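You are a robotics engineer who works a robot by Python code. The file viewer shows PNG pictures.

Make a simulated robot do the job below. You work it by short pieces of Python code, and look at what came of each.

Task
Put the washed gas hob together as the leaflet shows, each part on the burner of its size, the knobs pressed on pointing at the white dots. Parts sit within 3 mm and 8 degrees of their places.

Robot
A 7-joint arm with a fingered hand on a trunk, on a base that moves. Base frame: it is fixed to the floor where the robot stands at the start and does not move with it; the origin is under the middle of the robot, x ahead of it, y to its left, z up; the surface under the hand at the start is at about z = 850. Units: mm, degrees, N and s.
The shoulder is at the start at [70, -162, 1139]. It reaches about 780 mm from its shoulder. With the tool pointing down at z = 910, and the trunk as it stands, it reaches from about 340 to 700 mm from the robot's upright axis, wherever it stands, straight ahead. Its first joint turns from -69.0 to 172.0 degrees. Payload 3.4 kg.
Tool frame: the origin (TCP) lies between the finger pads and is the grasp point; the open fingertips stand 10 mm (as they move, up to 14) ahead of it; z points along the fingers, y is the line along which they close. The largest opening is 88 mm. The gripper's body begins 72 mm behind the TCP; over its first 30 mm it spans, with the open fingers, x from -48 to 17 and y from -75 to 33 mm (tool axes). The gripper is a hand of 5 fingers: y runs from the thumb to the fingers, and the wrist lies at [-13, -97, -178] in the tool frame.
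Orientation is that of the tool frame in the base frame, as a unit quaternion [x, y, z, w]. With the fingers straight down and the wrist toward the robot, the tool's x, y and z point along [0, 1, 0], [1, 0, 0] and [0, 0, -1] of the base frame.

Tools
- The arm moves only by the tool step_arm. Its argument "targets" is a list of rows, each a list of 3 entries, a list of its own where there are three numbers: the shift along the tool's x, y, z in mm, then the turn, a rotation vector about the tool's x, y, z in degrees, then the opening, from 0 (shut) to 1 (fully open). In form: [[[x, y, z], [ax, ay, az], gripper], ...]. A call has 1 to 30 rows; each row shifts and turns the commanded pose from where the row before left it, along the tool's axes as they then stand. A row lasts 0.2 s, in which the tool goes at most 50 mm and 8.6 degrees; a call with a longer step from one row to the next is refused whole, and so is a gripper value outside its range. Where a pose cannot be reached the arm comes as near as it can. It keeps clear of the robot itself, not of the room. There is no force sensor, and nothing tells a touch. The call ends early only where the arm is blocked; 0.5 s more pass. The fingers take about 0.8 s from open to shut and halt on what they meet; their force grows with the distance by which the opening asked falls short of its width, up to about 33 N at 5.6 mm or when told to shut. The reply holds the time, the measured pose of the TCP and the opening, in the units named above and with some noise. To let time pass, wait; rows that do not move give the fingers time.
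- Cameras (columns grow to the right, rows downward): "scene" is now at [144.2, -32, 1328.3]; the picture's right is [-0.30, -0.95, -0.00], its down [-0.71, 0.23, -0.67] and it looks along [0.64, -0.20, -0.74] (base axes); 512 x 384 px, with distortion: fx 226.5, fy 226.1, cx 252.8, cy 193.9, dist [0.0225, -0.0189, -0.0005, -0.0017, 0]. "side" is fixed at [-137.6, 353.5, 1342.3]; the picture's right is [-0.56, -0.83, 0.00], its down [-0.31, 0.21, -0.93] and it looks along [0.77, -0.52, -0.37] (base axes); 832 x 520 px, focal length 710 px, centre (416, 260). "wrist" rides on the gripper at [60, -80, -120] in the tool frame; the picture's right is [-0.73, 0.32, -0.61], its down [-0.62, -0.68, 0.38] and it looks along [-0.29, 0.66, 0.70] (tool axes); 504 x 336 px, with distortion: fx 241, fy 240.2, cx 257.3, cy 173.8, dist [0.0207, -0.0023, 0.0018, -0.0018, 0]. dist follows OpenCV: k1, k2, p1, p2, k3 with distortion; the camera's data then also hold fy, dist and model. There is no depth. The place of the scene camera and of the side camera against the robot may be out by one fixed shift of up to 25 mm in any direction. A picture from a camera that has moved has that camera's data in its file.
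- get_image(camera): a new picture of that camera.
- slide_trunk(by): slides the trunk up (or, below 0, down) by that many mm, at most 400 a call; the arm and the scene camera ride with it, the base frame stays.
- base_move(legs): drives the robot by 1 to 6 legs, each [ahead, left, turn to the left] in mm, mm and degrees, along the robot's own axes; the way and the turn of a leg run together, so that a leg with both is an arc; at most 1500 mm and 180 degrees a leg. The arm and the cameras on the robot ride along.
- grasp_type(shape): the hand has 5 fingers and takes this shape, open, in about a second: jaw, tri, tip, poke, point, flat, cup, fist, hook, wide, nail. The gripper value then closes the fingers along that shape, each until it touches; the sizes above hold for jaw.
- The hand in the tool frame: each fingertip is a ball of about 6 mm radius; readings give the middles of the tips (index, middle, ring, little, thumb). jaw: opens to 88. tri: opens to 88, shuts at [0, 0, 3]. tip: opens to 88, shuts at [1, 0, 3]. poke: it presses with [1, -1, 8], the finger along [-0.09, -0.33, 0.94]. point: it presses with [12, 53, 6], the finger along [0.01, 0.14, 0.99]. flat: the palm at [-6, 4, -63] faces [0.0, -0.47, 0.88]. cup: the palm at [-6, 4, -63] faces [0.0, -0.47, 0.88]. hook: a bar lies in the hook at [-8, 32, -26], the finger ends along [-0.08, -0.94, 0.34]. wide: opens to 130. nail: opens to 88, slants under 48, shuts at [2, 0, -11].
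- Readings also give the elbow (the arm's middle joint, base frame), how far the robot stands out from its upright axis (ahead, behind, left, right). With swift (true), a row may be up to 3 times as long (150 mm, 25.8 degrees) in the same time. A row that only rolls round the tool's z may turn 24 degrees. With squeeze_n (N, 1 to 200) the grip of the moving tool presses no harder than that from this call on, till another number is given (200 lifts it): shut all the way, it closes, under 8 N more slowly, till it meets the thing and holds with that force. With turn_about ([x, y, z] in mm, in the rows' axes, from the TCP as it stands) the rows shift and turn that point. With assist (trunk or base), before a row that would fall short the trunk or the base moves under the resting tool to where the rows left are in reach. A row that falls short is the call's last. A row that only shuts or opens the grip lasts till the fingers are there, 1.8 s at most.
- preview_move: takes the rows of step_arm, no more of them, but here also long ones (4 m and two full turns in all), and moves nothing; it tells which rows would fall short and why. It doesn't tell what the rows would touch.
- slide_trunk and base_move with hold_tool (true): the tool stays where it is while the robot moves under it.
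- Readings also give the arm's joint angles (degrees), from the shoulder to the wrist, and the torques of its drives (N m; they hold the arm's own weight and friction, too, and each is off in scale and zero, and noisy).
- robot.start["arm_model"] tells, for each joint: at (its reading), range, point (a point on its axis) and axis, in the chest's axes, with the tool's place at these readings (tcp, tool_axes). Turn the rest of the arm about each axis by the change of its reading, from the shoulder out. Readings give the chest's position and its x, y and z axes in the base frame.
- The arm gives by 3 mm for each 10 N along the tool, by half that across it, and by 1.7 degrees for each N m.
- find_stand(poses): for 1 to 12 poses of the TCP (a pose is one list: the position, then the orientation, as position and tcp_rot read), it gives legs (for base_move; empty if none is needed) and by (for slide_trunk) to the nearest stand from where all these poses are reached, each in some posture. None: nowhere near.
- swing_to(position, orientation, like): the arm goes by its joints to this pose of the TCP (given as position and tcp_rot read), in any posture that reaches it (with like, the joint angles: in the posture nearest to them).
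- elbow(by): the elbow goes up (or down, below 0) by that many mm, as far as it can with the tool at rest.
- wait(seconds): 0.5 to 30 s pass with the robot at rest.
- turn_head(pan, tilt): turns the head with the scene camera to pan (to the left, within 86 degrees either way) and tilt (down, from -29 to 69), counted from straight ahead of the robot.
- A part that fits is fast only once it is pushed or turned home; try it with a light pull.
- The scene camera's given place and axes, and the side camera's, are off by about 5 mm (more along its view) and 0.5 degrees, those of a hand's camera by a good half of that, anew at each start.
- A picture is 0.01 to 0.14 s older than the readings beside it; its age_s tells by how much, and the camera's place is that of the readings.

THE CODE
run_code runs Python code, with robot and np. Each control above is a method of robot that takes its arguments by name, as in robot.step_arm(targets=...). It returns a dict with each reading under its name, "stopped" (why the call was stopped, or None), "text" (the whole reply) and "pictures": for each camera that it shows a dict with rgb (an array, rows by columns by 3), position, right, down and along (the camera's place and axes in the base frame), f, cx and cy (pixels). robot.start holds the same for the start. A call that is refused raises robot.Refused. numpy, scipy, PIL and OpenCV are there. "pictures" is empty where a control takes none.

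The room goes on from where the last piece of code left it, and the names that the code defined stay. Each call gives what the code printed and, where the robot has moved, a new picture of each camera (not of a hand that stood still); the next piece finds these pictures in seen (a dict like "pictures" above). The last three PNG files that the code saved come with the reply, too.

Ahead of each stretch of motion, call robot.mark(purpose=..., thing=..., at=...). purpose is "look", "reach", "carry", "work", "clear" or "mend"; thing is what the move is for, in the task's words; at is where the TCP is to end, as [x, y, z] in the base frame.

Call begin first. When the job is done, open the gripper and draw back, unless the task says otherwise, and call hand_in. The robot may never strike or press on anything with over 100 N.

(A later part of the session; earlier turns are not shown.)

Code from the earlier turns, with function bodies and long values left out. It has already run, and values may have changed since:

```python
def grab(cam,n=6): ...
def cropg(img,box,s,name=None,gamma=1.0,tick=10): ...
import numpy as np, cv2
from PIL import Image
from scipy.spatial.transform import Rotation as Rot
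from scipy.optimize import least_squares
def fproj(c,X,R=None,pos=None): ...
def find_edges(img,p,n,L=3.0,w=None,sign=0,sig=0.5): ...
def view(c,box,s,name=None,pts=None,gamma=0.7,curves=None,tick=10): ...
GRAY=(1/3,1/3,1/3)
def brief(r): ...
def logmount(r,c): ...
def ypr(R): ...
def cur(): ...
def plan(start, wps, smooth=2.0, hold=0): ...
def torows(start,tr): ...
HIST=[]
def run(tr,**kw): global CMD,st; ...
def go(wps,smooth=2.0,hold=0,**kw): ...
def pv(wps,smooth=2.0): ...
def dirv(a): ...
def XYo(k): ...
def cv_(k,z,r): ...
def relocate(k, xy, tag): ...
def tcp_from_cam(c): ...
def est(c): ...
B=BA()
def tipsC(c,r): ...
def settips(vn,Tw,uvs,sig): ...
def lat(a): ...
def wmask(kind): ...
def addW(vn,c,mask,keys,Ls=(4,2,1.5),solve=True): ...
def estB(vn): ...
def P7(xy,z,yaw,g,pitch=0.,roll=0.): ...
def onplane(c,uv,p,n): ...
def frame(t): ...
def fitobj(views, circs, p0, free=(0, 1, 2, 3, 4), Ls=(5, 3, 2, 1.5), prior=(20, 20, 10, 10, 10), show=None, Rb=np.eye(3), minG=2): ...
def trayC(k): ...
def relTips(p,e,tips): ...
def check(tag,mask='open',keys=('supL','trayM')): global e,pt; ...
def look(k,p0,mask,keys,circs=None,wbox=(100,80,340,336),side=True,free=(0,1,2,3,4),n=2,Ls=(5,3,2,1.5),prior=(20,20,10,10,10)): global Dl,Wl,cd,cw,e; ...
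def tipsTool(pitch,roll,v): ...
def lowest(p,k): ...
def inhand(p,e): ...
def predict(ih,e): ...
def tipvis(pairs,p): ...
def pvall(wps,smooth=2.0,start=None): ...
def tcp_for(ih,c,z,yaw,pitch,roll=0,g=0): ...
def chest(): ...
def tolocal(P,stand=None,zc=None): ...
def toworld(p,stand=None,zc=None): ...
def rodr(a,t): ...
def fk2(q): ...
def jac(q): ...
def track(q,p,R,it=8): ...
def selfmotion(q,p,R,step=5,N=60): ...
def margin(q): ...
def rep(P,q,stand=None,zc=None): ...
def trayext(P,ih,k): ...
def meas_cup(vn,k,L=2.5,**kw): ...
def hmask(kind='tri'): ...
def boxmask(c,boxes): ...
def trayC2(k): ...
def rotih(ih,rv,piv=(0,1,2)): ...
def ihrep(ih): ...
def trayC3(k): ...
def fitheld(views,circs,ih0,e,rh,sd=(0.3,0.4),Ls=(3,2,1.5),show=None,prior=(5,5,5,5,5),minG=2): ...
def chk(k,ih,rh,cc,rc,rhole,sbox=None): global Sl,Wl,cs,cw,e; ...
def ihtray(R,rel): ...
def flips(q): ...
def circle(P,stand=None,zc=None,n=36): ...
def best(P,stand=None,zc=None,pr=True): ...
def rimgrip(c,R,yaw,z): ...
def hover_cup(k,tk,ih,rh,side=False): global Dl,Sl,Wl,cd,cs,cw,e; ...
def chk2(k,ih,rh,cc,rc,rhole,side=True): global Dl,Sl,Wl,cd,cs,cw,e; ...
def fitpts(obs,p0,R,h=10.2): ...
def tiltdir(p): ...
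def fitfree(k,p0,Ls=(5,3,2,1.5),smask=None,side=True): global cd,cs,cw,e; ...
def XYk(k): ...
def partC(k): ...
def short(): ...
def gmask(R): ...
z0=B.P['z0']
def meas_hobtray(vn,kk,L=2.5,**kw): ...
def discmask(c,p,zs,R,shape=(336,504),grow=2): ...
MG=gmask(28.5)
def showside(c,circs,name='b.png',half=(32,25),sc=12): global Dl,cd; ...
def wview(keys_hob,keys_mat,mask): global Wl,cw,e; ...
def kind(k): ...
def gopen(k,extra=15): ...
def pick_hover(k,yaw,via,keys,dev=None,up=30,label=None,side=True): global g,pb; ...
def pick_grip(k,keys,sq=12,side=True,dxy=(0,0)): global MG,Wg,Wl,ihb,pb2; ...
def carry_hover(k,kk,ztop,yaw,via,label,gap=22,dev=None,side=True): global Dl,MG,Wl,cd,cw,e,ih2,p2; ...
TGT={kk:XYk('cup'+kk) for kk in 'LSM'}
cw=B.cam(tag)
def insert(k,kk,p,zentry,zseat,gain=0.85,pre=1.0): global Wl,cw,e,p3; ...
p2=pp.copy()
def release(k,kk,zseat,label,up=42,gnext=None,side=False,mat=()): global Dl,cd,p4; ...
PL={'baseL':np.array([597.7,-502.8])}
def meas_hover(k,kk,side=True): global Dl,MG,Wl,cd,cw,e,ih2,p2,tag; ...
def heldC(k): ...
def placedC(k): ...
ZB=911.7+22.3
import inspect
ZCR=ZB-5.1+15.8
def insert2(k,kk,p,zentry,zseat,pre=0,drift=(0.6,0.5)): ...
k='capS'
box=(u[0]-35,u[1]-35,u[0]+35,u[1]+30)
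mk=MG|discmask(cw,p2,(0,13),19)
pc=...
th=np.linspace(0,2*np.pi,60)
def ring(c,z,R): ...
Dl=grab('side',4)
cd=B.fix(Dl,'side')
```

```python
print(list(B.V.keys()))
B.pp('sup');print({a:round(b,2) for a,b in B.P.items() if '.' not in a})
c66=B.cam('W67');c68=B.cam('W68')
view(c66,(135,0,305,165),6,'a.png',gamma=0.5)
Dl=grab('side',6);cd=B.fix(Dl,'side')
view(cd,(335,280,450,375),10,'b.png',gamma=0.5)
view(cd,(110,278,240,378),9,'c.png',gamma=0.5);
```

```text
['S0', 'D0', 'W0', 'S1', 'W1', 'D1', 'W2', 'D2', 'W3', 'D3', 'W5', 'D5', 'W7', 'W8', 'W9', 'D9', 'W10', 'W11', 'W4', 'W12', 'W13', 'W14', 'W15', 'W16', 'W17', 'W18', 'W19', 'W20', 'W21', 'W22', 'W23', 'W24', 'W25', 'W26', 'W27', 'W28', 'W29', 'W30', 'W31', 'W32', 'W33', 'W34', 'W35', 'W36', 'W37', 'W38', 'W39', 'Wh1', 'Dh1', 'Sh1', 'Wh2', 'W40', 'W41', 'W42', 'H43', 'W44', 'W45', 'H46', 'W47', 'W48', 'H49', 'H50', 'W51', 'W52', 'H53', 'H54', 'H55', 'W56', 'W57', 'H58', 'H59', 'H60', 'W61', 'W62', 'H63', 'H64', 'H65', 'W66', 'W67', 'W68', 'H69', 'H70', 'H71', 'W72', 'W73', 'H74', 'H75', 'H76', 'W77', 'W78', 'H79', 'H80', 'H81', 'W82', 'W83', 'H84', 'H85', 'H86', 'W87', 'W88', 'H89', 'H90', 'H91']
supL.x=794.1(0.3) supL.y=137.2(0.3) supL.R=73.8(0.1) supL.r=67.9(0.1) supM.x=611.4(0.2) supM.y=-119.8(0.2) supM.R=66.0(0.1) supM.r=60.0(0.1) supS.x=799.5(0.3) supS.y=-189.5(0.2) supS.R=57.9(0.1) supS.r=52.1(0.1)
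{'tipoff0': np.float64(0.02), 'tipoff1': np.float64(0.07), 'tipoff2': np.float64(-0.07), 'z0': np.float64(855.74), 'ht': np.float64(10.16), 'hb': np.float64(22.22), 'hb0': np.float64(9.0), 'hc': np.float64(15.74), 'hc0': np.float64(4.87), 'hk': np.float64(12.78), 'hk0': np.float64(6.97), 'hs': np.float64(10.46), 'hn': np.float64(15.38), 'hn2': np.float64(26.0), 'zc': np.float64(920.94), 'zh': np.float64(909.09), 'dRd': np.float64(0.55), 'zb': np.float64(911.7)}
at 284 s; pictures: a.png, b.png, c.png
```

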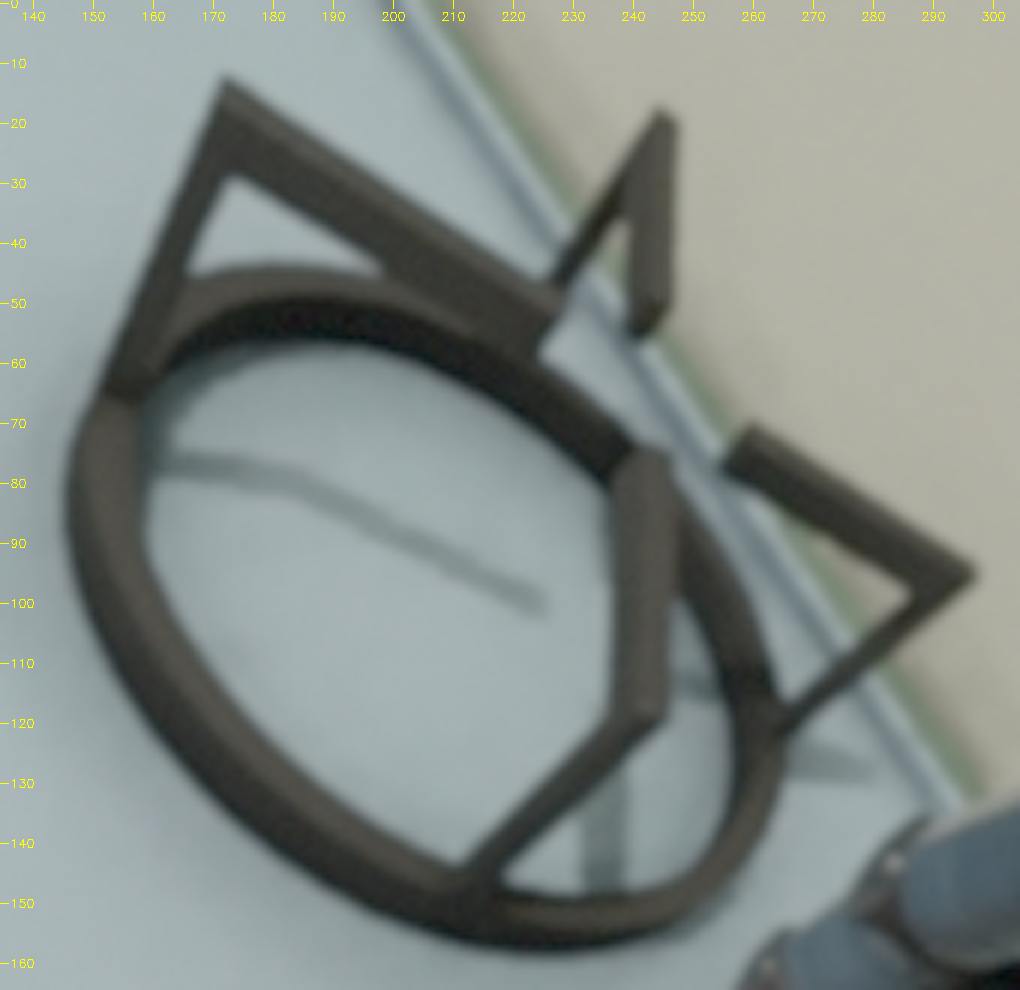

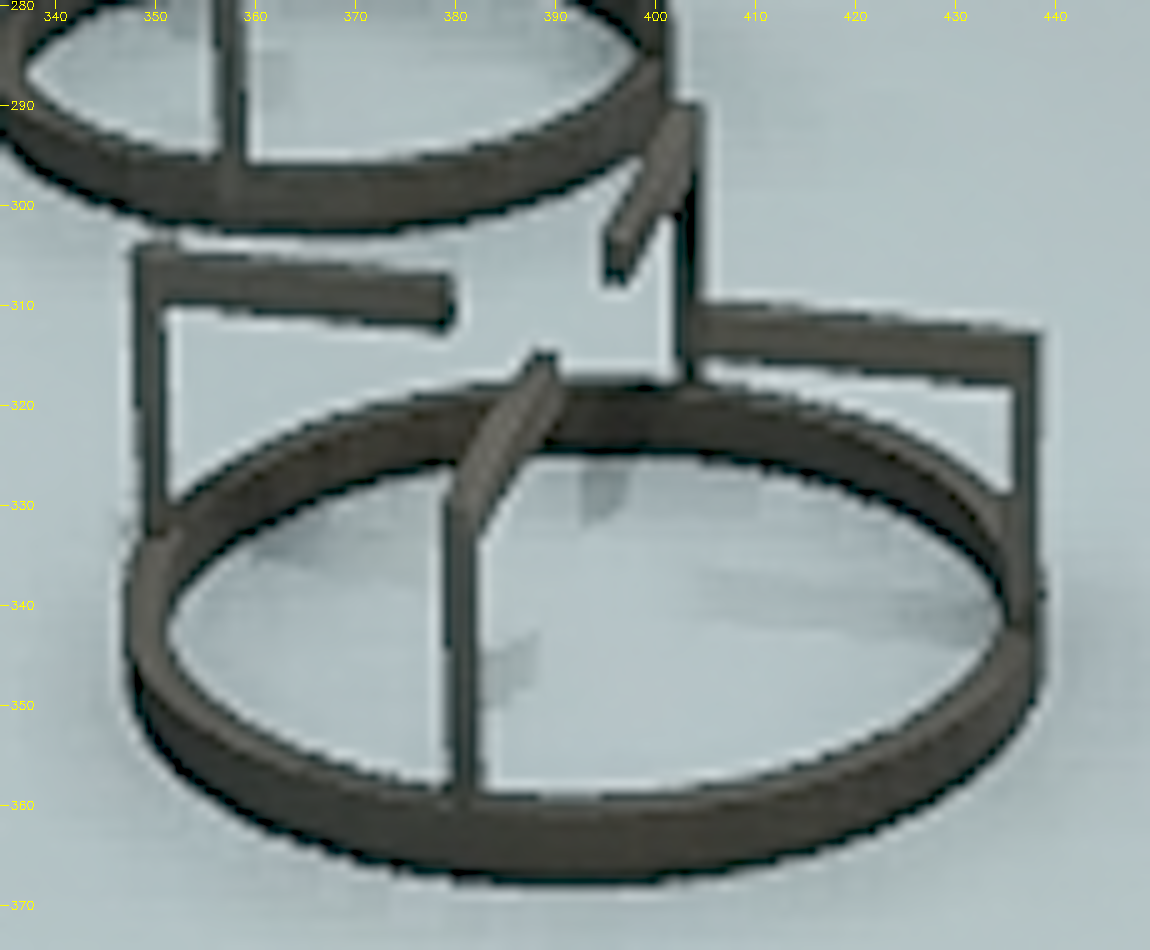

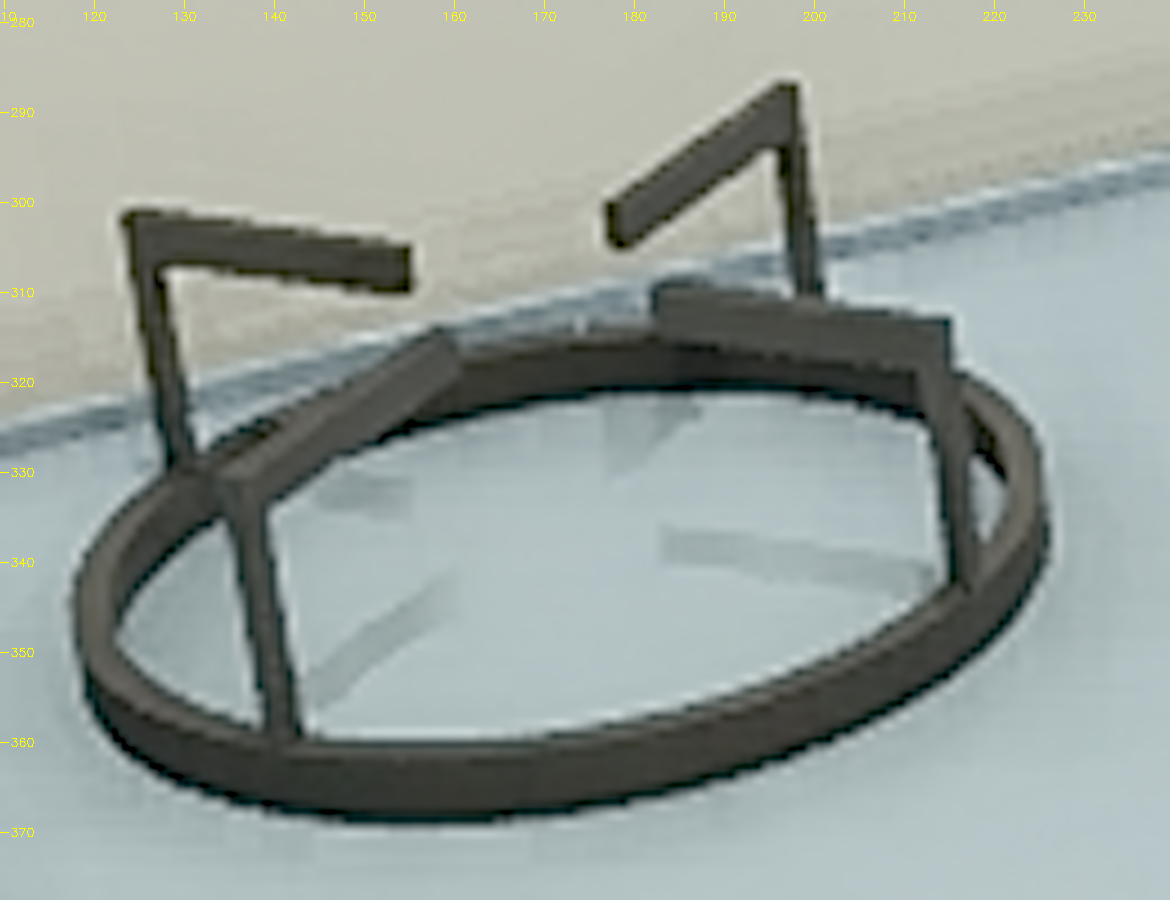

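```python
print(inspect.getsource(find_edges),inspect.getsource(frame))
# geometry vector: R, r, ring h, top h, bar h, bar w, inner r, post depth, outer r of post
SG={kk:np.array([B.P[f'sup{kk}.R'],B.P[f'sup{kk}.r'],10.5,57,8,4.5,ri,5,B.P[f'sup{kk}.R']]) for kk,ri in (('S',17),('M',19.5),('L',22))}
def supR(p):return frame(p[3:5])@Rot.from_euler('z',p[5],degrees=True).as_matrix()
def supboxes(G):
    R,r,hr,ht,hb,w,ri,d,ro=G;out=[]
    for i in range(4):
        Q=Rot.from_euler('z',90*i,degrees=True).as_matrix()
        for (x0,x1,z0_,z1) in ((ri,ro,ht-hb,ht),(ro-d,ro,hr,ht)):
            out.append(np.array([[x,y,z] for x in(x0,x1) for y in(-w/2,w/2) for z in(z0_,z1)])@Q.T)
    return out
BE=[(0,4),(1,5),(2,6),(3,7),(0,2),(1,3),(4,6),(5,7),(0,1),(2,3),(4,5),(6,7)]
NR=160;phR=np.arange(NR)*2*np.pi/NR
def suppts(G):
    P=[];T=[];K=[]
    for j,V in enumerate(supboxes(G)):
        for m,(a,b) in enumerate(BE):
            long=(m<4 and j%2==0) or (m>=8 and j%2==1)
            ts=np.linspace(.08,.92,12) if long else np.array([.4,.6])
            P.append(V[a]+ts[:,None]*(V[b]-V[a]));t=V[b]-V[a];T.append(np.tile(t/np.linalg.norm(t),(len(ts),1)));K+=[j]*len(ts)
    for i,(rr,z) in enumerate(((G[0],0),(G[0],G[2]),(G[1],0),(G[1],G[2]))):
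        P.append(np.c_[rr*np.cos(phR),rr*np.sin(phR),np.full(NR,z)]);T.append(np.c_[-np.sin(phR),np.cos(phR),np.zeros(NR)]);K+=[8+i]*NR
    return np.vstack(P),np.vstack(T),np.array(K)
def supmask(c,p,G,ss=4):
    H,W=c['rgb'].shape[:2];m=np.zeros((H*ss,W*ss),np.uint8);Q=supR(p);Vs=supboxes(G)
    a=np.arange(73)*2*np.pi/72
    for i in range(72):Vs.append(np.array([[rr*np.cos(t),rr*np.sin(t),z] for rr in G[:2] for t in a[i:i+2] for z in(0,G[2])]))
    U=fproj(c,p[:3]+np.vstack(Vs)@Q.T).reshape(-1,8,2)
    for u in U:
        if (u[:,0]<-900).any() or np.abs(u).max()>3000:continue
        cv2.fillConvexPoly(m,cv2.convexHull((((u+.5)*ss-.5)*16).round().astype(np.int32)),1,cv2.LINE_8,4)
    return m
def supobs(c,mask,p,G,L,minG=4,sign=1,sel=None,ss=4):
    P,T,K=suppts(G);Q=supR(p);X=p[:3]+P@Q.T;a=fproj(c,X);t=fproj(c,X+0.3*T@Q.T)-a;tl=np.linalg.norm(t,axis=1)
    n=np.c_[t[:,1],-t[:,0]]/(tl[:,None]+1e-12);m=supmask(c,p,G,ss);H,W=c['rgb'].shape[:2]
    def at(u):
        q=((u+.5)*ss-.5).round().astype(int);return m[np.clip(q[:,1],0,H*ss-1),np.clip(q[:,0],0,W*ss-1)]>0
    s=np.where(at(a+0.6*n),-1,1);n=n*s[:,None]
    ok=at(a-0.5*n)&at(a-1.2*n)&(a[:,0]>5)&(a[:,1]>5)&(a[:,0]<W-6)&(a[:,1]<H-6)&(tl>0.05)
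    for d in (0.5,1.5,2.5,3.5):ok&=~at(a+d*n)
    if mask is not None:ok&=~mask[np.clip(a[:,1].round().astype(int),0,H-1),np.clip(a[:,0].round().astype(int),0,W-1)]
    if sel is not None:ok&=sel(K,P)
    idx=np.where(ok)[0]
    if len(idx)<2:return None
    q,g,o=find_edges(c.get('rgbf',c['rgb'].astype(np.float32)),a[idx],n[idx],L,GRAY,sign);o&=g>minG
    return idx[o],q[o],n[idx][o]
def supfit(views,p0,G0,free=(0,1,5),gfree=(),Ls=(4,3,2,1.5),prior=(20,20,10,10,10,20),show=None,minG=4,sign=1,sel=None,pr=True):
    p=np.array(p0,float);p0=p.copy();G=np.array(G0,float);free=list(free);gfree=list(gfree)
    for L in Ls:
        ob=[(c,sig,supobs(c,mask,p,G,L,minG,sign,sel)) for c,mask,sig in views];ob=[o for o in ob if o[2] is not None]
        def f(x):
            pp=p.copy();pp[free]=x[:len(free)];GG=G.copy();GG[gfree]=x[len(free):];P=suppts(GG)[0] if gfree else P0;X=pp[:3]+P@supR(pp).T
            return np.concatenate([((fproj(c,X[i])-q)*n).sum(1)/sig for c,sig,(i,q,n) in ob]+[(pp-p0)/np.array(prior)*2,(GG-G0)/3])
        P0=suppts(G)[0]
        s=least_squares(f,np.r_[p[free],G[gfree]],loss='cauchy',f_scale=1.5);p[free]=s.x[:len(free)];G[gfree]=s.x[len(free):]
    if pr:print('supfit',p,'G',G if gfree else '','n',len(s.fun),'med',np.median(np.abs(s.fun)).round(2),'sd',2*np.sqrt(np.diag(np.linalg.inv(s.jac.T@s.jac))))
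    X=p[:3]+suppts(G)[0]@supR(p).T
    for j,box,sc,name in (show or []):
        c=views[j][0];im=cropg(c.get('rgbf',c['rgb']),box,sc,None,0.6);f2=lambda q:(np.array(q)-box[:2]+.5)*sc-.5
        for cc,sig,(i,q,n) in ob:
            if cc is not c:continue
            for a,b in zip(f2(fproj(c,X[i])),f2(q)):
                cv2.circle(im,(int(b[0]*16),int(b[1]*16)),20,(255,0,255),-1,cv2.LINE_AA,4);cv2.circle(im,(int(a[0]*16),int(a[1]*16)),20,(0,255,0),-1,cv2.LINE_AA,4)
        Image.fromarray(im).save(name)
    return p,G
SP={'S':np.r_[XYk('supS'),z0,0,0,45],'M':np.r_[XYk('supM'),z0,0,0,43],'L':np.r_[XYk('supL'),z0,0,0,40]}
vs=[(B.cam(t),B.V[t]['mask'],.4) for t in('W67','W68')]+[(cd,None,.3)]
pS,GS=supfit(vs,SP['S'],SG['S'],gfree=range(9),show=[(0,(135,0,305,165),6,'a.png'),(2,(325,240,415,310),11,'b.png')])
```

```text
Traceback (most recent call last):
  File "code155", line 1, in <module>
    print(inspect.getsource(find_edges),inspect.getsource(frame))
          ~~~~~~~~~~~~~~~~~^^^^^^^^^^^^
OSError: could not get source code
at 284 s; pictures: none, as the robot has not moved
```

```python
print(frame([3,0]),frame([0,3]))
SG={kk:np.array([B.P[f'sup{kk}.R'],B.P[f'sup{kk}.r'],10.5,57,8,4.5,ri,5,B.P[f'sup{kk}.R']]) for kk,ri in (('S',17),('M',19.5),('L',22))}
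def supR(p):return frame(p[3:5])@Rot.from_euler('z',p[5],degrees=True).as_matrix()
def supboxes(G):
    R,r,hr,ht,hb,w,ri,d,ro=G;out=[]
    for i in range(4):
        Q=Rot.from_euler('z',90*i,degrees=True).as_matrix()
        for (x0,x1,z0_,z1) in ((ri,ro,ht-hb,ht),(ro-d,ro,hr,ht)):
            out.append(np.array([[x,y,z] for x in(x0,x1) for y in(-w/2,w/2) for z in(z0_,z1)])@Q.T)
    return out
BE=[(0,4),(1,5),(2,6),(3,7),(0,2),(1,3),(4,6),(5,7),(0,1),(2,3),(4,5),(6,7)]
NR=160;phR=np.arange(NR)*2*np.pi/NR
def suppts(G):
    P=[];T=[];K=[]
    for j,V in enumerate(supboxes(G)):
        for m,(a,b) in enumerate(BE):
            long=(m<4 and j%2==0) or (m>=8 and j%2==1)
            ts=np.linspace(.08,.92,12) if long else np.array([.4,.6])
            P.append(V[a]+ts[:,None]*(V[b]-V[a]));t=V[b]-V[a];T.append(np.tile(t/np.linalg.norm(t),(len(ts),1)));K+=[j]*len(ts)
    for i,(rr,z) in enumerate(((G[0],0),(G[0],G[2]),(G[1],0),(G[1],G[2]))):
        P.append(np.c_[rr*np.cos(phR),rr*np.sin(phR),np.full(NR,z)]);T.append(np.c_[-np.sin(phR),np.cos(phR),np.zeros(NR)]);K+=[8+i]*NR
    return np.vstack(P),np.vstack(T),np.array(K)
def supmask(c,p,G,ss=4):
    H,W=c['rgb'].shape[:2];m=np.zeros((H*ss,W*ss),np.uint8);Q=supR(p);Vs=supboxes(G)
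    a=np.arange(73)*2*np.pi/72
    for i in range(72):Vs.append(np.array([[rr*np.cos(t),rr*np.sin(t),z] for rr in G[:2] for t in a[i:i+2] for z in(0,G[2])]))
    U=fproj(c,p[:3]+np.vstack(Vs)@Q.T).reshape(-1,8,2)
    for u in U:
        if (u[:,0]<-900).any() or np.abs(u).max()>3000:continue
        cv2.fillConvexPoly(m,cv2.convexHull((((u+.5)*ss-.5)*16).round().astype(np.int32)),1,cv2.LINE_8,4)
    return m
def supobs(c,mask,p,G,L,minG=4,sign=1,sel=None,ss=4):
    P,T,K=suppts(G);Q=supR(p);X=p[:3]+P@Q.T;a=fproj(c,X);t=fproj(c,X+0.3*T@Q.T)-a;tl=np.linalg.norm(t,axis=1)
    n=np.c_[t[:,1],-t[:,0]]/(tl[:,None]+1e-12);m=supmask(c,p,G,ss);H,W=c['rgb'].shape[:2]
    def at(u):
        q=((u+.5)*ss-.5).round().astype(int);return m[np.clip(q[:,1],0,H*ss-1),np.clip(q[:,0],0,W*ss-1)]>0
    s=np.where(at(a+0.6*n),-1,1);n=n*s[:,None]
    ok=at(a-0.5*n)&at(a-1.2*n)&(a[:,0]>5)&(a[:,1]>5)&(a[:,0]<W-6)&(a[:,1]<H-6)&(tl>0.05)
    for d in (0.5,1.5,2.5,3.5):ok&=~at(a+d*n)
    if mask is not None:ok&=~mask[np.clip(a[:,1].round().astype(int),0,H-1),np.clip(a[:,0].round().astype(int),0,W-1)]
    if sel is not None:ok&=sel(K,P)
    idx=np.where(ok)[0]
    if len(idx)<2:return None
    q,g,o=find_edges(c.get('rgbf',c['rgb'].astype(np.float32)),a[idx],n[idx],L,GRAY,sign);o&=g>minG
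    return idx[o],q[o],n[idx][o]
def supfit(views,p0,G0,free=(0,1,5),gfree=(),Ls=(4,3,2,1.5),prior=(20,20,10,10,10,20),show=None,minG=4,sign=1,sel=None,pr=True):
    p=np.array(p0,float);p0=p.copy();G=np.array(G0,float);free=list(free);gfree=list(gfree)
    for L in Ls:
        ob=[(c,sig,supobs(c,mask,p,G,L,minG,sign,sel)) for c,mask,sig in views];ob=[o for o in ob if o[2] is not None]
        def f(x):
            pp=p.copy();pp[free]=x[:len(free)];GG=G.copy();GG[gfree]=x[len(free):];P=suppts(GG)[0] if gfree else P0;X=pp[:3]+P@supR(pp).T
            return np.concatenate([((fproj(c,X[i])-q)*n).sum(1)/sig for c,sig,(i,q,n) in ob]+[(pp-p0)/np.array(prior)*2,(GG-G0)/3])
        P0=suppts(G)[0]
        s=least_squares(f,np.r_[p[free],G[gfree]],loss='cauchy',f_scale=1.5);p[free]=s.x[:len(free)];G[gfree]=s.x[len(free):]
    if pr:print('supfit',p,'G',G if gfree else '','n',len(s.fun),'med',np.median(np.abs(s.fun)).round(2),'sd',2*np.sqrt(np.diag(np.linalg.inv(s.jac.T@s.jac))))
    X=p[:3]+suppts(G)[0]@supR(p).T
    for j,box,sc,name in (show or []):
        c=views[j][0];im=cropg(c.get('rgbf',c['rgb']),box,sc,None,0.6);f2=lambda q:(np.array(q)-box[:2]+.5)*sc-.5
        for cc,sig,(i,q,n) in ob:
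            if cc is not c:continue
            for a,b in zip(f2(fproj(c,X[i])),f2(q)):
                cv2.circle(im,(int(b[0]*16),int(b[1]*16)),20,(255,0,255),-1,cv2.LINE_AA,4);cv2.circle(im,(int(a[0]*16),int(a[1]*16)),20,(0,255,0),-1,cv2.LINE_AA,4)
        Image.fromarray(im).save(name)
    return p,G
SP={'S':np.r_[XYk('supS'),z0,0,0,45],'M':np.r_[XYk('supM'),z0,0,0,43],'L':np.r_[XYk('supL'),z0,0,0,40]}
vs=[(B.cam(t),B.V[t]['mask'],.4) for t in('W67','W68')]+[(cd,None,.3)]
pS,GS=supfit(vs,SP['S'],SG['S'],gfree=range(9),show=[(0,(135,0,305,165),6,'a.png'),(2,(325,240,415,310),11,'b.png')])
```

```text
[[ 1.    0.    0.  ]
 [ 0.    1.   -0.05]
 [ 0.    0.05  1.  ]] [[ 1.    0.    0.05]
 [ 0.    1.    0.  ]
 [-0.05  0.    1.  ]]
supfit [ 799.29 -189.54  855.95    0.      0.     43.04] G [57.9  51.97 10.45 56.38  7.79  3.73 14.59  4.11 57.54] n 1289 med 0.4 sd [0.09 0.04 0.07 0.08 0.08 0.12 0.1  0.15 0.15 0.16 0.18 0.09]
at 284 s; pictures: a.png, b.png
```

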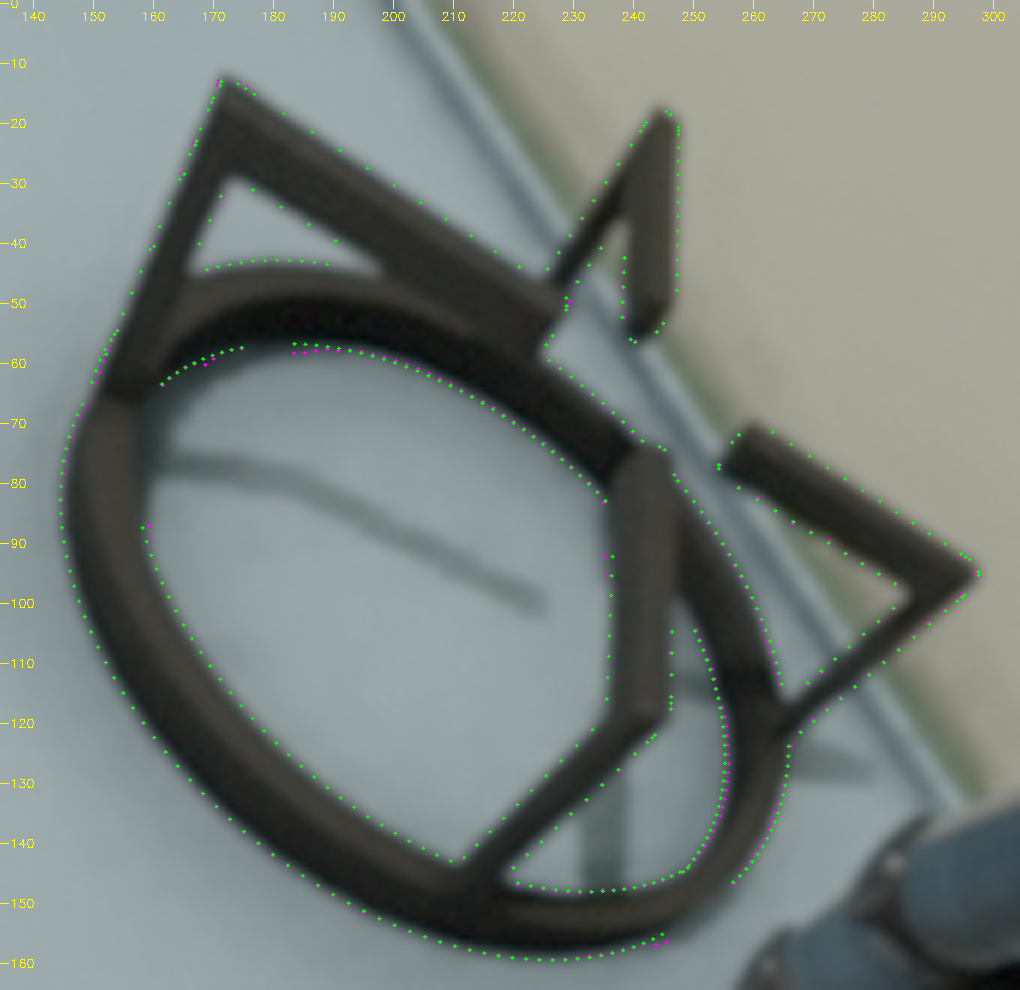

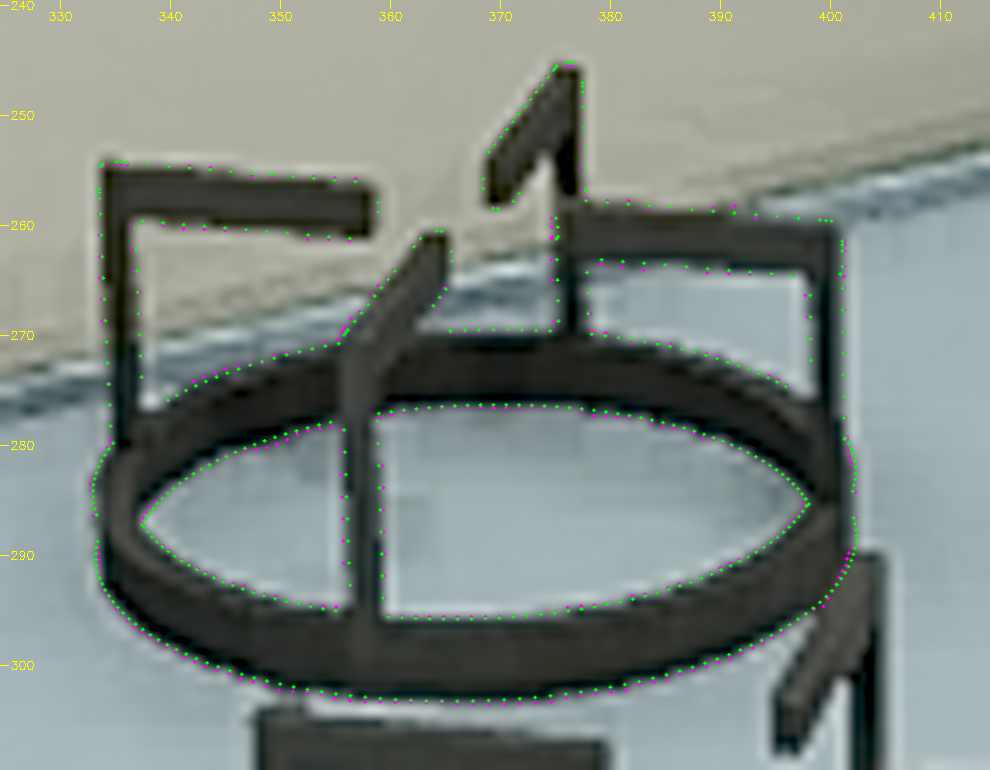

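```python
SP['S']=pS;SG['S']=GS
def vis(p,tags):
    out=[]
    for t in tags:
        c=B.cam(t);u=fproj(c,p[:3]+[0,0,30])[0];m=B.V[t]['mask']
        if 30<u[0]<474 and 30<u[1]<306 and m is not None and not m[int(u[1]),int(u[0])]:out.append((t,round(np.linalg.norm(c['position']-p[:3]))))
    return out
tags=[t for t in B.V if t[0] in 'WH']
print(vis(SP['M'],tags));print(vis(SP['L'],tags))
GM0=GS.copy();GM0[[0,1,8]]+=8;GM0[6]=16.5;GL0=GS.copy();GL0[[0,1,8]]+=16;GL0[6]=18.5
pM,GM=supfit([(cd,None,.3)],SP['M'],GM0,gfree=(0,1,3,6,8),show=[(0,(335,280,450,375),9,'a.png')])
pL,GL=supfit([(cd,None,.3)]+[(B.cam(t),B.V[t]['mask'],.4) for t in('W77','W78','W82','W83')],SP['L'],GL0,gfree=(0,1,3,6,8),show=[(0,(110,278,240,378),8,'b.png')])
```

```text
Traceback (most recent call last):
  File "code157", line 9, in <module>
    print(vis(SP['M'],tags));print(vis(SP['L'],tags))
          ~~~^^^^^^^^^^^^^^
  File "code157", line 5, in vis
    c=B.cam(t);u=fproj(c,p[:3]+[0,0,30])[0];m=B.V[t]['mask']
                                              ~~~~~~^^^^^^^^
KeyError: 'mask'
at 284 s; pictures: none, as the robot has not moved
```

```python
tags=[t for t in B.V if t[0] in 'WH' and B.V[t].get('mask') is not None]
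print(vis(SP['M'],tags));print(vis(SP['L'],tags))
GM0=GS.copy();GM0[[0,1,8]]+=8;GM0[6]=16.5;GL0=GS.copy();GL0[[0,1,8]]+=16;GL0[6]=18.5
pM,GM=supfit([(cd,None,.3)],SP['M'],GM0,gfree=(0,1,3,6,8),show=[(0,(335,280,450,375),9,'a.png')])
pL,GL=supfit([(cd,None,.3)]+[(B.cam(t),B.V[t]['mask'],.4) for t in('W77','W78','W82','W83')],SP['L'],GL0,gfree=(0,1,3,6,8),show=[(0,(110,278,240,378),8,'b.png')])
```

```text
[('W1', 455), ('H43', 548), ('W47', 193), ('W48', 170)]
[('W1', 587), ('W3', 338), ('W5', 351), ('W4', 336), ('W15', 311), ('W16', 303), ('W17', 309), ('W18', 311), ('W19', 319), ('W20', 363), ('W21', 355), ('W22', 355), ('W23', 363), ('W24', 362), ('W27', 358), ('W28', 366), ('W29', 369), ('W30', 374), ('W31', 374), ('W32', 374), ('W34', 356), ('W35', 383), ('W36', 383), ('W37', 404), ('W38', 408), ('W39', 408), ('W42', 299), ('H43', 848), ('W77', 486), ('W78', 480), ('W82', 532), ('W83', 528)]
supfit [ 611.15 -119.89  855.95    0.      0.     42.93] G [66.17 59.7  10.45 56.36  7.79  3.73 18.29  4.11 65.62] n 462 med 0.5 sd [0.14 0.11 0.14 0.13 0.14 0.17 0.46 0.16]
supfit [793.79 137.08 855.95   0.     0.    39.61] G [73.7  68.14 10.45 56.37  7.79  3.73 22.7   4.11 73.38] n 2241 med 0.48 sd [0.09 0.06 0.07 0.1  0.13 0.08 0.24 0.08]
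at 284 s; pictures: a.png, b.png
```

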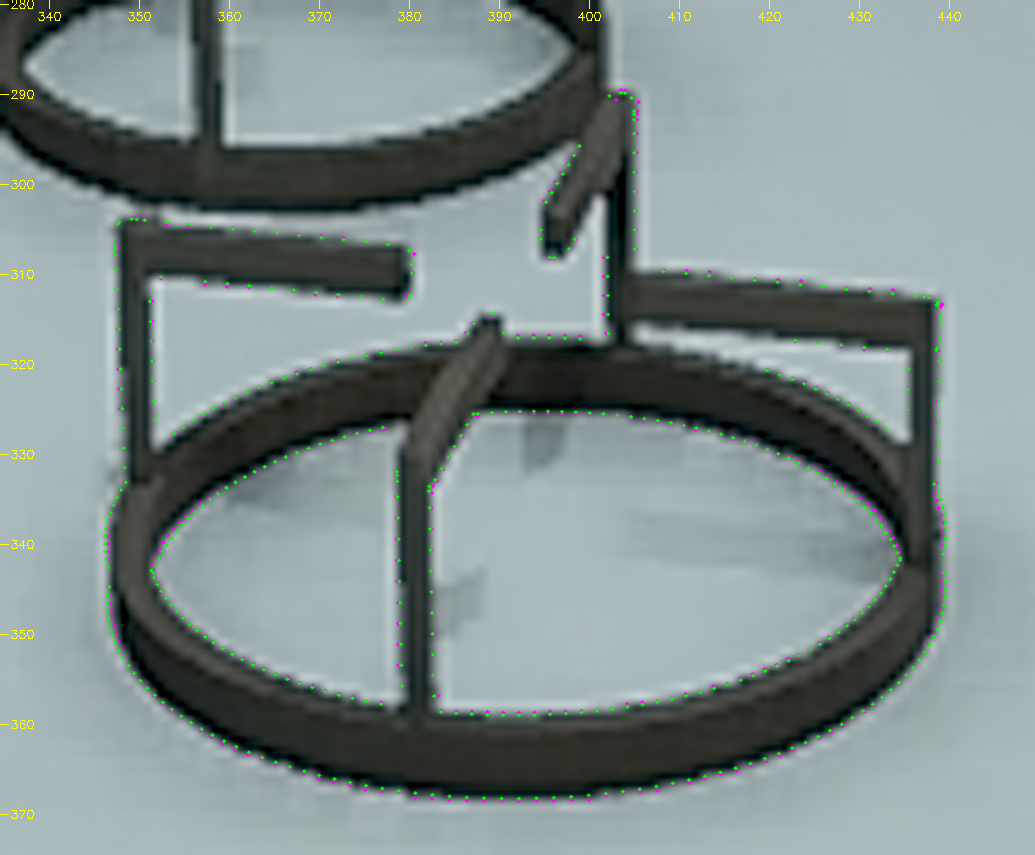

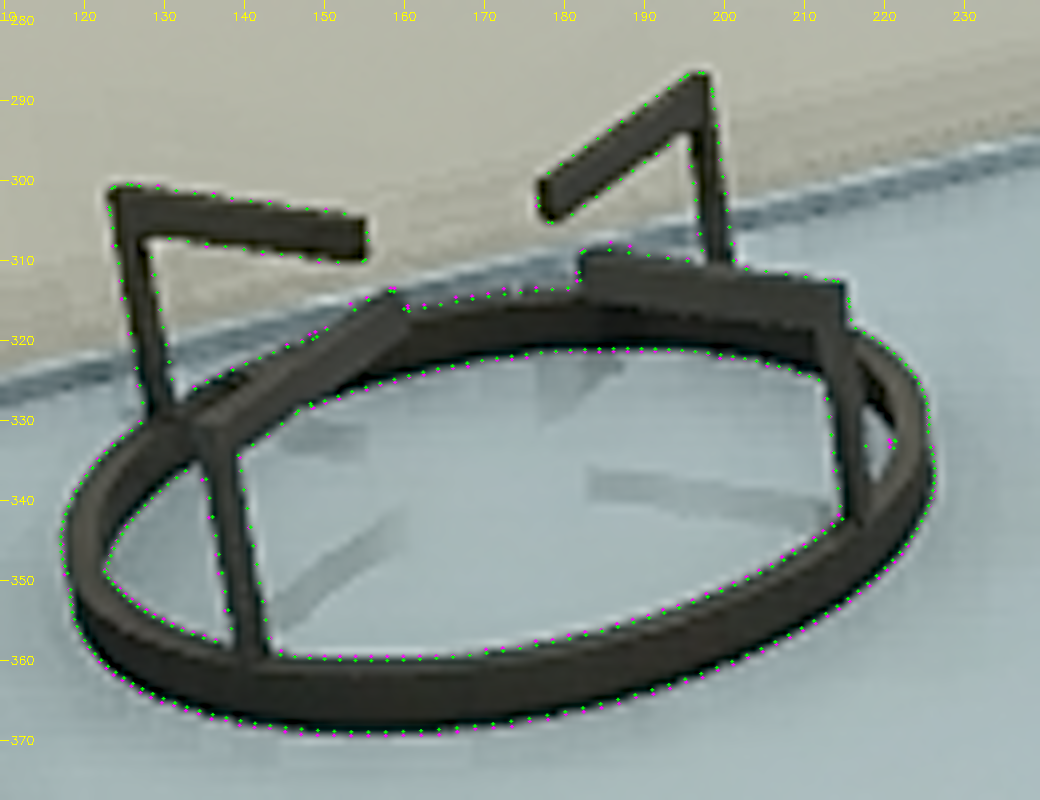

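```python
SP['M']=pM;SP['L']=pL
SG['S']=np.array([57.9,52,10.45,56.4,7.8,3.75,14.6,4.1,57.5]);SG['M']=SG['S']+[8,8,0,0,0,0,4,0,8];SG['L']=SG['S']+[16,16,0,0,0,0,8,0,16]
for c_,s_ in HIST:
    if s_['gripper_width']<12:print(s_['time'],s_['shape'],s_['gripper_width'],c_[:6].round(0),[s_['fingertips'][i] for i in(0,1,4)])
def supTCP(c,kk,yaw,z,side=1,g=0,off=10.5):
    # pinch the arm on the hand's right (side=1): ring centre lies at tool +x
    r=SG[kk][6]+off;a=np.radians(yaw);return P7(np.array(c[:2])-side*r*np.array([-np.sin(a),np.cos(a)]),z,yaw,g)
ZT=56.4-4+3.0
for kk,yaws in (('M',(43,-47)),('S',(43,-47)),('L',(39.6,))):
    for y in yaws:
        for sd in (1,-1):
            print('pick',kk,y,sd,end=' ');best(supTCP(SP[kk],kk,y,z0+ZT,sd))
for kk in 'LSM':
    for y in (44,-46):
        for sd in (1,-1):
            for dz in (0,62):
                print('place',kk,y,sd,dz,end=' ');best(supTCP(XYk('tray'+kk),kk,y,909+ZT+dz,sd))
```

```text
11.5 tri 3.7 [720. -79. 866.  48.  20.   0.] [[7.7, 6.2, 1.6], [-8.0, 6.6, 2.4], [0.1, -3.5, 0.5]]
13.2 tri 0.1 [720. -79. 911.  48.  20.   0.] [[6.3, 0.7, 1.1], [-8.3, -4.9, -3.5], [0.9, 10.0, -4.7]]
55.9 nail 5.1 [570.  -1. 877.  30. -10.  -0.] [[3.6, 5.7, -10.1], [-7.2, -2.6, -40.4], [1.5, -10.4, -12.3]]
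77.5 tri 0.1 [567. -12. 862.  30.   8.  -0.] [[6.6, 3.9, 3.0], [-6.8, 3.4, 2.0], [-0.3, -6.0, 1.5]]
79.2 tri 0.1 [567. -12. 882.  30.  33.  -0.] [[8.2, 5.0, 3.8], [-7.2, 5.4, 2.6], [0.9, -4.0, 1.4]]
80.7 tri 0.1 [568. -11. 899.  30.  26.  -0.] [[6.6, 4.2, 4.4], [-7.2, 5.4, 2.6], [0.5, -4.3, 1.4]]
87.4 tri 0.1 [ 540. -660. 1010.    0.   14.    0.] [[6.2, 2.7, 3.1], [-7.2, 5.4, 2.6], [0.5, -4.3, 1.4]]
89.9 tri 0.1 [ 541. -828.  972.  -34.   36.   -2.] [[6.2, 2.7, 3.1], [-7.2, 5.4, 2.6], [0.5, -4.3, 1.4]]
91.2 tri 0.1 [ 535. -840.  944.  -20.   37.   -2.] [[6.6, 2.5, 2.4], [-7.2, 5.4, 2.6], [0.5, -4.3, 1.4]]
92.8 tri 0.1 [ 535. -842.  932.  -20.   37.   -2.] [[6.6, 2.5, 2.4], [-7.2, 5.4, 2.6], [0.5, -4.3, 1.4]]
93.9 tri 0.1 [ 535. -842.  926.  -20.   37.   -2.] [[6.6, 2.5, 2.4], [-7.2, 5.4, 2.6], [0.5, -4.3, 1.4]]
94.8 tri 0.1 [ 535. -842.  920.  -20.   37.   -2.] [[6.6, 2.5, 2.4], [-6.9, 4.1, 2.2], [0.5, -4.3, 1.4]]
105.6 tri 0.1 [699. -30. 861.  10.   8.  -0.] [[6.9, 3.1, 2.4], [-7.6, 2.0, 1.6], [1.1, -7.3, 2.1]]
107.9 tri 0.1 [699. -30. 912.  18.  24.  -0.] [[6.8, 3.0, 3.6], [-6.7, 4.1, 2.3], [-0.9, -3.6, 0.7]]
112.4 tri 0.1 [ 562. -556.  972.   48.   35.   -3.] [[6.8, 3.0, 3.6], [-8.2, 3.7, 2.9], [-1.4, -5.3, 1.9]]
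114.7 tri 0.1 [ 564. -558.  940.   48.   37.    4.] [[6.8, 3.0, 3.6], [-8.2, 3.7, 2.9], [-1.4, -5.3, 1.9]]
115.9 tri 0.1 [ 561. -556.  928.   48.   37.    4.] [[6.8, 3.0, 3.6], [-8.2, 3.7, 2.9], [-1.4, -5.3, 1.9]]
116.9 tri 0.1 [ 562. -557.  922.   48.   37.    4.] [[6.8, 3.0, 3.6], [-8.2, 3.7, 2.9], [-1.4, -5.3, 1.9]]
126.6 tri 0.0 [614. 139. 861.  48.   8.  -0.] [[6.6, 3.1, 3.5], [-8.0, 3.7, 1.5], [0.7, -7.1, 1.7]]
128.6 tri 0.0 [614. 139. 906.  48.  24.  -0.] [[6.6, 3.1, 3.5], [-6.4, 4.8, 4.2], [-1.7, -4.6, 1.4]]
134.1 tri 0.0 [ 552. -705.  967.   22.   32.    2.] [[6.9, 2.1, 3.4], [-6.5, 3.8, 2.1], [-0.2, -6.1, 2.0]]
136.4 tri 0.0 [ 553. -704.  938.   22.   33.    2.] [[6.9, 2.1, 3.4], [-6.5, 3.8, 2.1], [-0.2, -6.1, 2.0]]
137.6 tri 0.0 [ 552. -705.  928.   22.   33.    2.] [[6.9, 2.1, 3.4], [-7.7, -6.0, -3.2], [9.0, -7.3, 2.1]]
139.2 tri 0.0 [ 550. -682.  930.   22.   33.    2.] [[7.5, 2.3, 3.7], [-8.0, -3.6, -0.7], [7.2, -6.2, 2.6]]
pick M 43 1 [43.  0.]  norm: m=26 n=6 q=[94, 61, -106, 118, 55, -54, 57] el=[527, -470, 1145] flip: m=11 n=3 q=[-55, 134, 30, 118, 49, -32, 82] el=[525, -419, 1251]
pick M 43 -1 [43.  0.]  norm: m=22 n=6 q=[105, 50, -120, 122, 50, -54, 76] el=[543, -419, 1182] flip: m=6 n=1 q=[-58, 141, 36, 122, 45, -40, 93] el=[533, -380, 1252]
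pick M -47 1 [-47.   0.]  norm: m=3 n=1 q=[121, 16, -144, 110, 92, -75, 157] el=[517, -263, 1275] flip: m=-11 n=0 q=[-64, 158, 44, 110, 87, -84, 157] el=[533, -285, 1250]
pick M -47 -1 [-47.   0.]  norm: m=3 n=1 q=[117, 12, -144, 94, 96, -75, 146] el=[516, -234, 1259] flip: m=-12 n=0 q=[-73, 159, 54, 94, 83, -90, 146] el=[542, -270, 1211]
pick S 43 1 [43.  0.]  norm: m=39 n=16 q=[91, 53, -104, 65, 98, -42, -3] el=[543, -431, 1138] flip: m=-1 n=0 q=[-67, 140, 25, 65, 152, -23, -27] el=[545, -385, 1212]
pick S 43 -1 [43.  0.]  norm: m=38 n=15 q=[91, 53, -102, 77, 85, -43, 14] el=[542, -433, 1138] flip: m=3 n=0 q=[-63, 141, 26, 77, 129, -17, -1] el=[542, -380, 1228]
pick S -47 1 [-47.   0.]  norm: m=6 n=2 q=[107, 31, -136, 71, 81, -75, 117] el=[552, -326, 1200] flip: m=-6 n=0 q=[-69, 153, 34, 71, 89, -69, 118] el=[547, -310, 1217]
pick S -47 -1 [-47.   0.]  norm: m=10 n=10 q=[96, -13, 121, 47, -150, -52, 65] el=[490, -143, 1155] flip: m=-14 n=0 q=[-78, 161, 37, 47, 96, -70, 105] el=[546, -260, 1178]
pick L 39.6 1 none
pick L 39.6 -1 none
place L 44 1 0 [44.  0.]  norm: m=19 n=5 q=[151, 38, 115, 100, -113, -56, -134] el=[457, -457, 1334] flip: m=31 n=11 q=[69, 116, -80, 100, 121, -49, -41] el=[304, -637, 1184]
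place L 44 1 62 [44.  0.]  norm: m=14 n=4 q=[150, 29, 108, 99, -114, -67, -128] el=[452, -419, 1358] flip: m=25 n=8 q=[48, 122, -61, 99, 135, -50, -45] el=[302, -622, 1245]
place L 44 -1 0 [44.  0.]  norm: m=21 n=4 q=[146, 28, 112, 118, -100, -60, -148] el=[464, -404, 1351] flip: m=26 n=10 q=[87, 121, -88, 118, 104, -53, -22] el=[268, -645, 1149]
place L 44 -1 62 [44.  0.]  norm: m=15 n=3 q=[155, 21, 108, 116, -111, -61, -136] el=[424, -391, 1389] flip: m=23 n=6 q=[67, 124, -67, 116, 118, -53, -25] el=[266, -637, 1210]
place L -46 1 0 [-46.   0.]  norm: m=11 n=10 q=[95, -1, 93, 133, -59, -66, -66] el=[527, -204, 1167] flip: m=11 n=5 q=[21, 129, -53, 133, 58, -57, 118] el=[334, -579, 1312]
place L -46 1 62 [-46.   0.]  norm: m=12 n=10 q=[150, 6, 115, 132, -59, -14, -97] el=[417, -307, 1398] flip: m=12 n=3 q=[30, 133, -47, 132, 73, -63, 103] el=[295, -584, 1319]
place L -46 -1 0 [-46.   0.]  norm: m=17 n=11 q=[133, 4, 125, 127, -43, -17, -96] el=[474, -259, 1338] flip: m=17 n=5 q=[2, 125, -31, 127, 64, -61, 121] el=[393, -552, 1308]
place L -46 -1 62 [-46.   0.]  norm: m=19 n=11 q=[146, 2, 124, 125, -85, -8, -60] el=[426, -271, 1386] flip: m=15 n=4 q=[13, 128, -29, 125, 76, -66, 109] el=[359, -560, 1322]
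place S 44 1 0 [44.  0.]  norm: m=5 n=1 q=[165, 65, 101, 52, -137, -75, -117] el=[421, -572, 1240] flip: m=10 n=7 q=[59, 110, -84, 52, 150, -71, -84] el=[340, -628, 1183]
place S 44 1 62 [44.  0.]  norm: m=-1 n=0 q=[165, 60, 97, 50, -135, -82, -113] el=[419, -561, 1267] flip: m=5 n=2 q=[43, 113, -69, 50, 155, -76, -82] el=[343, -620, 1219]
place S 44 -1 0 [44.  0.]  norm: m=10 n=2 q=[160, 55, 96, 75, -125, -71, -131] el=[430, -540, 1286] flip: m=19 n=10 q=[-1, 124, -83, 75, -144, -62, -121] el=[387, -568, 1290]
place S 44 -1 62 [44.  0.]  norm: m=2 n=0 q=[160, 48, 92, 73, -125, -79, -127] el=[426, -521, 1313] flip: m=12 n=6 q=[59, 123, -75, 73, 144, -69, -71] el=[279, -633, 1222]
place S -46 1 0 [-46.   0.]  norm: m=38 n=9 q=[125, 35, 98, 104, -69, -43, -85] el=[517, -413, 1273] flip: m=19 n=15 q=[66, 128, -84, 104, 66, -54, 68] el=[248, -637, 1211]
place S -46 1 62 [-46.   0.]  norm: m=37 n=9 q=[133, 30, 90, 103, -83, -44, -75] el=[498, -400, 1312] flip: m=16 n=9 q=[60, 131, -72, 103, 75, -59, 61] el=[241, -629, 1239]
place S -46 -1 0 [-46.   0.]  norm: m=39 n=11 q=[130, 31, 105, 105, -71, -32, -83] el=[509, -395, 1297] flip: m=24 n=11 q=[46, 123, -73, 105, 67, -50, 80] el=[297, -622, 1247]
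place S -46 -1 62 [-46.   0.]  norm: m=39 n=9 q=[128, 25, 94, 103, -84, -42, -67] el=[509, -364, 1304] flip: m=20 n=8 q=[51, 125, -65, 103, 74, -61, 69] el=[279, -624, 1249]
place M 44 1 0 none
place M 44 1 62 none
place M 44 -1 0 none
place M 44 -1 62 none
place M -46 1 0 [-46.   0.]  norm: m=34 n=14 q=[133, 68, 86, 52, -94, -47, -55] el=[450, -562, 1202] flip: m=34 n=20 q=[-26, 113, -96, 52, -114, -38, -52] el=[428, -573, 1225]
place M -46 1 62 [-46.   0.]  norm: m=27 n=9 q=[139, 65, 74, 49, -97, -54, -49] el=[447, -556, 1227] flip: m=31 n=20 q=[-32, 116, -105, 49, -106, -50, -48] el=[438, -559, 1239]
place M -46 -1 0 [-46.   0.]  norm: m=37 n=15 q=[125, 60, 94, 59, -93, -44, -54] el=[481, -526, 1213] flip: m=33 n=19 q=[65, 114, -86, 59, 92, -45, 28] el=[318, -635, 1183]
place M -46 -1 62 [-46.   0.]  norm: m=33 n=10 q=[137, 57, 85, 57, -104, -47, -47] el=[469, -523, 1249] flip: m=30 n=18 q=[47, 117, -73, 57, 104, -47, 23] el=[322, -624, 1226]
at 284 s; pictures: none, as the robot has not moved
```

```python
gS=24/88
def supW(c,kk,yaw,zb,g=0,side=1):return supTCP(c,kk,yaw,zb+ZT,side,g)
kk='M';T=XYk('trayM')
app=[(P7((600,-560),997,12,gS),48),(P7((618,-380),985,30,gS),48),(supW(SP['M'],kk,43,z0+34,gS)+[0,-25,0,0,0,0,0],48),(supW(SP['M'],kk,43,z0+26,gS),25),(supW(SP['M'],kk,43,z0,gS),15)]
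car=[(supW(SP['M'],kk,43,z0+35),20),(supW((605,-330),kk,32,950),40),(supW((595,-430),kk,24,966),40),(supW((592,-600),kk,0,966),40),(supW((592,-790),kk,-36,966),40),(supW(T,kk,-46,962),30),(supW(T,kk,-46,909),15)]
r=pvall(app);r=pvall(app+car)
s0=app[-1][0]
for w,v in car:print(w.round(0),end=' ');best(w)
```

```text
16 rows; k 1 | every row is in reach
fingertips at the last pose, as now bent (base frame): [[649.0, -113.0, 910.0], [659.0, -124.0, 910.0], [641.0, -159.0, 960.0], [646.0, -166.0, 965.0], [608.0, -161.0, 910.0]]
41 rows; k 2 | every row is in reach
fingertips at the last pose, as now bent (base frame): [[599.0, -890.0, 962.0], [588.0, -900.0, 962.0], [553.0, -883.0, 1012.0], [546.0, -888.0, 1017.0], [550.0, -849.0, 962.0]]
[ 631. -141.  946.   43.    0.    0.    0.] [43.  0.]  norm: m=24 n=5 q=[113, 58, -123, 119, 62, -49, 60] el=[524, -464, 1199] flip: m=13 n=3 q=[-49, 134, 31, 119, 60, -33, 73] el=[514, -429, 1269]
[ 620. -355. 1005.   32.    0.    0.    0.] [32.  0.]  norm: m=18 n=7 q=[143, 3, 125, 126, -83, -53, -128] el=[440, -272, 1375] flip: m=18 n=8 q=[75, 101, -67, 126, 81, -61, 28] el=[376, -617, 1160]
[ 607. -457. 1021.   24.    0.    0.    0.] [24.  0.]  norm: m=20 n=5 q=[142, 12, 109, 122, -90, -61, -127] el=[455, -320, 1370] flip: m=22 n=8 q=[58, 121, -60, 122, 96, -47, 14] el=[293, -630, 1225]
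[ 592. -629. 1021.    0.    0.    0.    0.] [0. 0.]  norm: m=20 n=4 q=[150, 32, 95, 104, -95, -54, -113] el=[449, -434, 1354] flip: m=19 n=10 q=[83, 128, -77, 104, 91, -60, 8] el=[235, -644, 1166]
[ 575. -814. 1021.  -36.    0.    0.    0.] [-36.   0.]  norm: m=27 n=7 q=[139, 53, 81, 71, -91, -54, -72] el=[468, -514, 1266] flip: m=23 n=17 q=[72, 124, -78, 71, 91, -54, 17] el=[259, -641, 1193]
[ 572. -874. 1017.  -46.    0.    0.    0.] [-46.   0.]  norm: m=26 n=9 q=[136, 65, 75, 50, -93, -55, -51] el=[451, -556, 1220] flip: m=31 n=18 q=[-27, 116, -102, 50, -113, -46, -48] el=[430, -563, 1244]
[ 572. -874.  964.  -46.    0.    0.    0.] [-46.   0.]  norm: m=34 n=14 q=[133, 68, 86, 52, -94, -47, -55] el=[450, -562, 1202] flip: m=34 n=20 q=[-26, 113, -96, 52, -114, -38, -52] el=[428, -573, 1225]
at 284 s; pictures: scene, wrist, side
```

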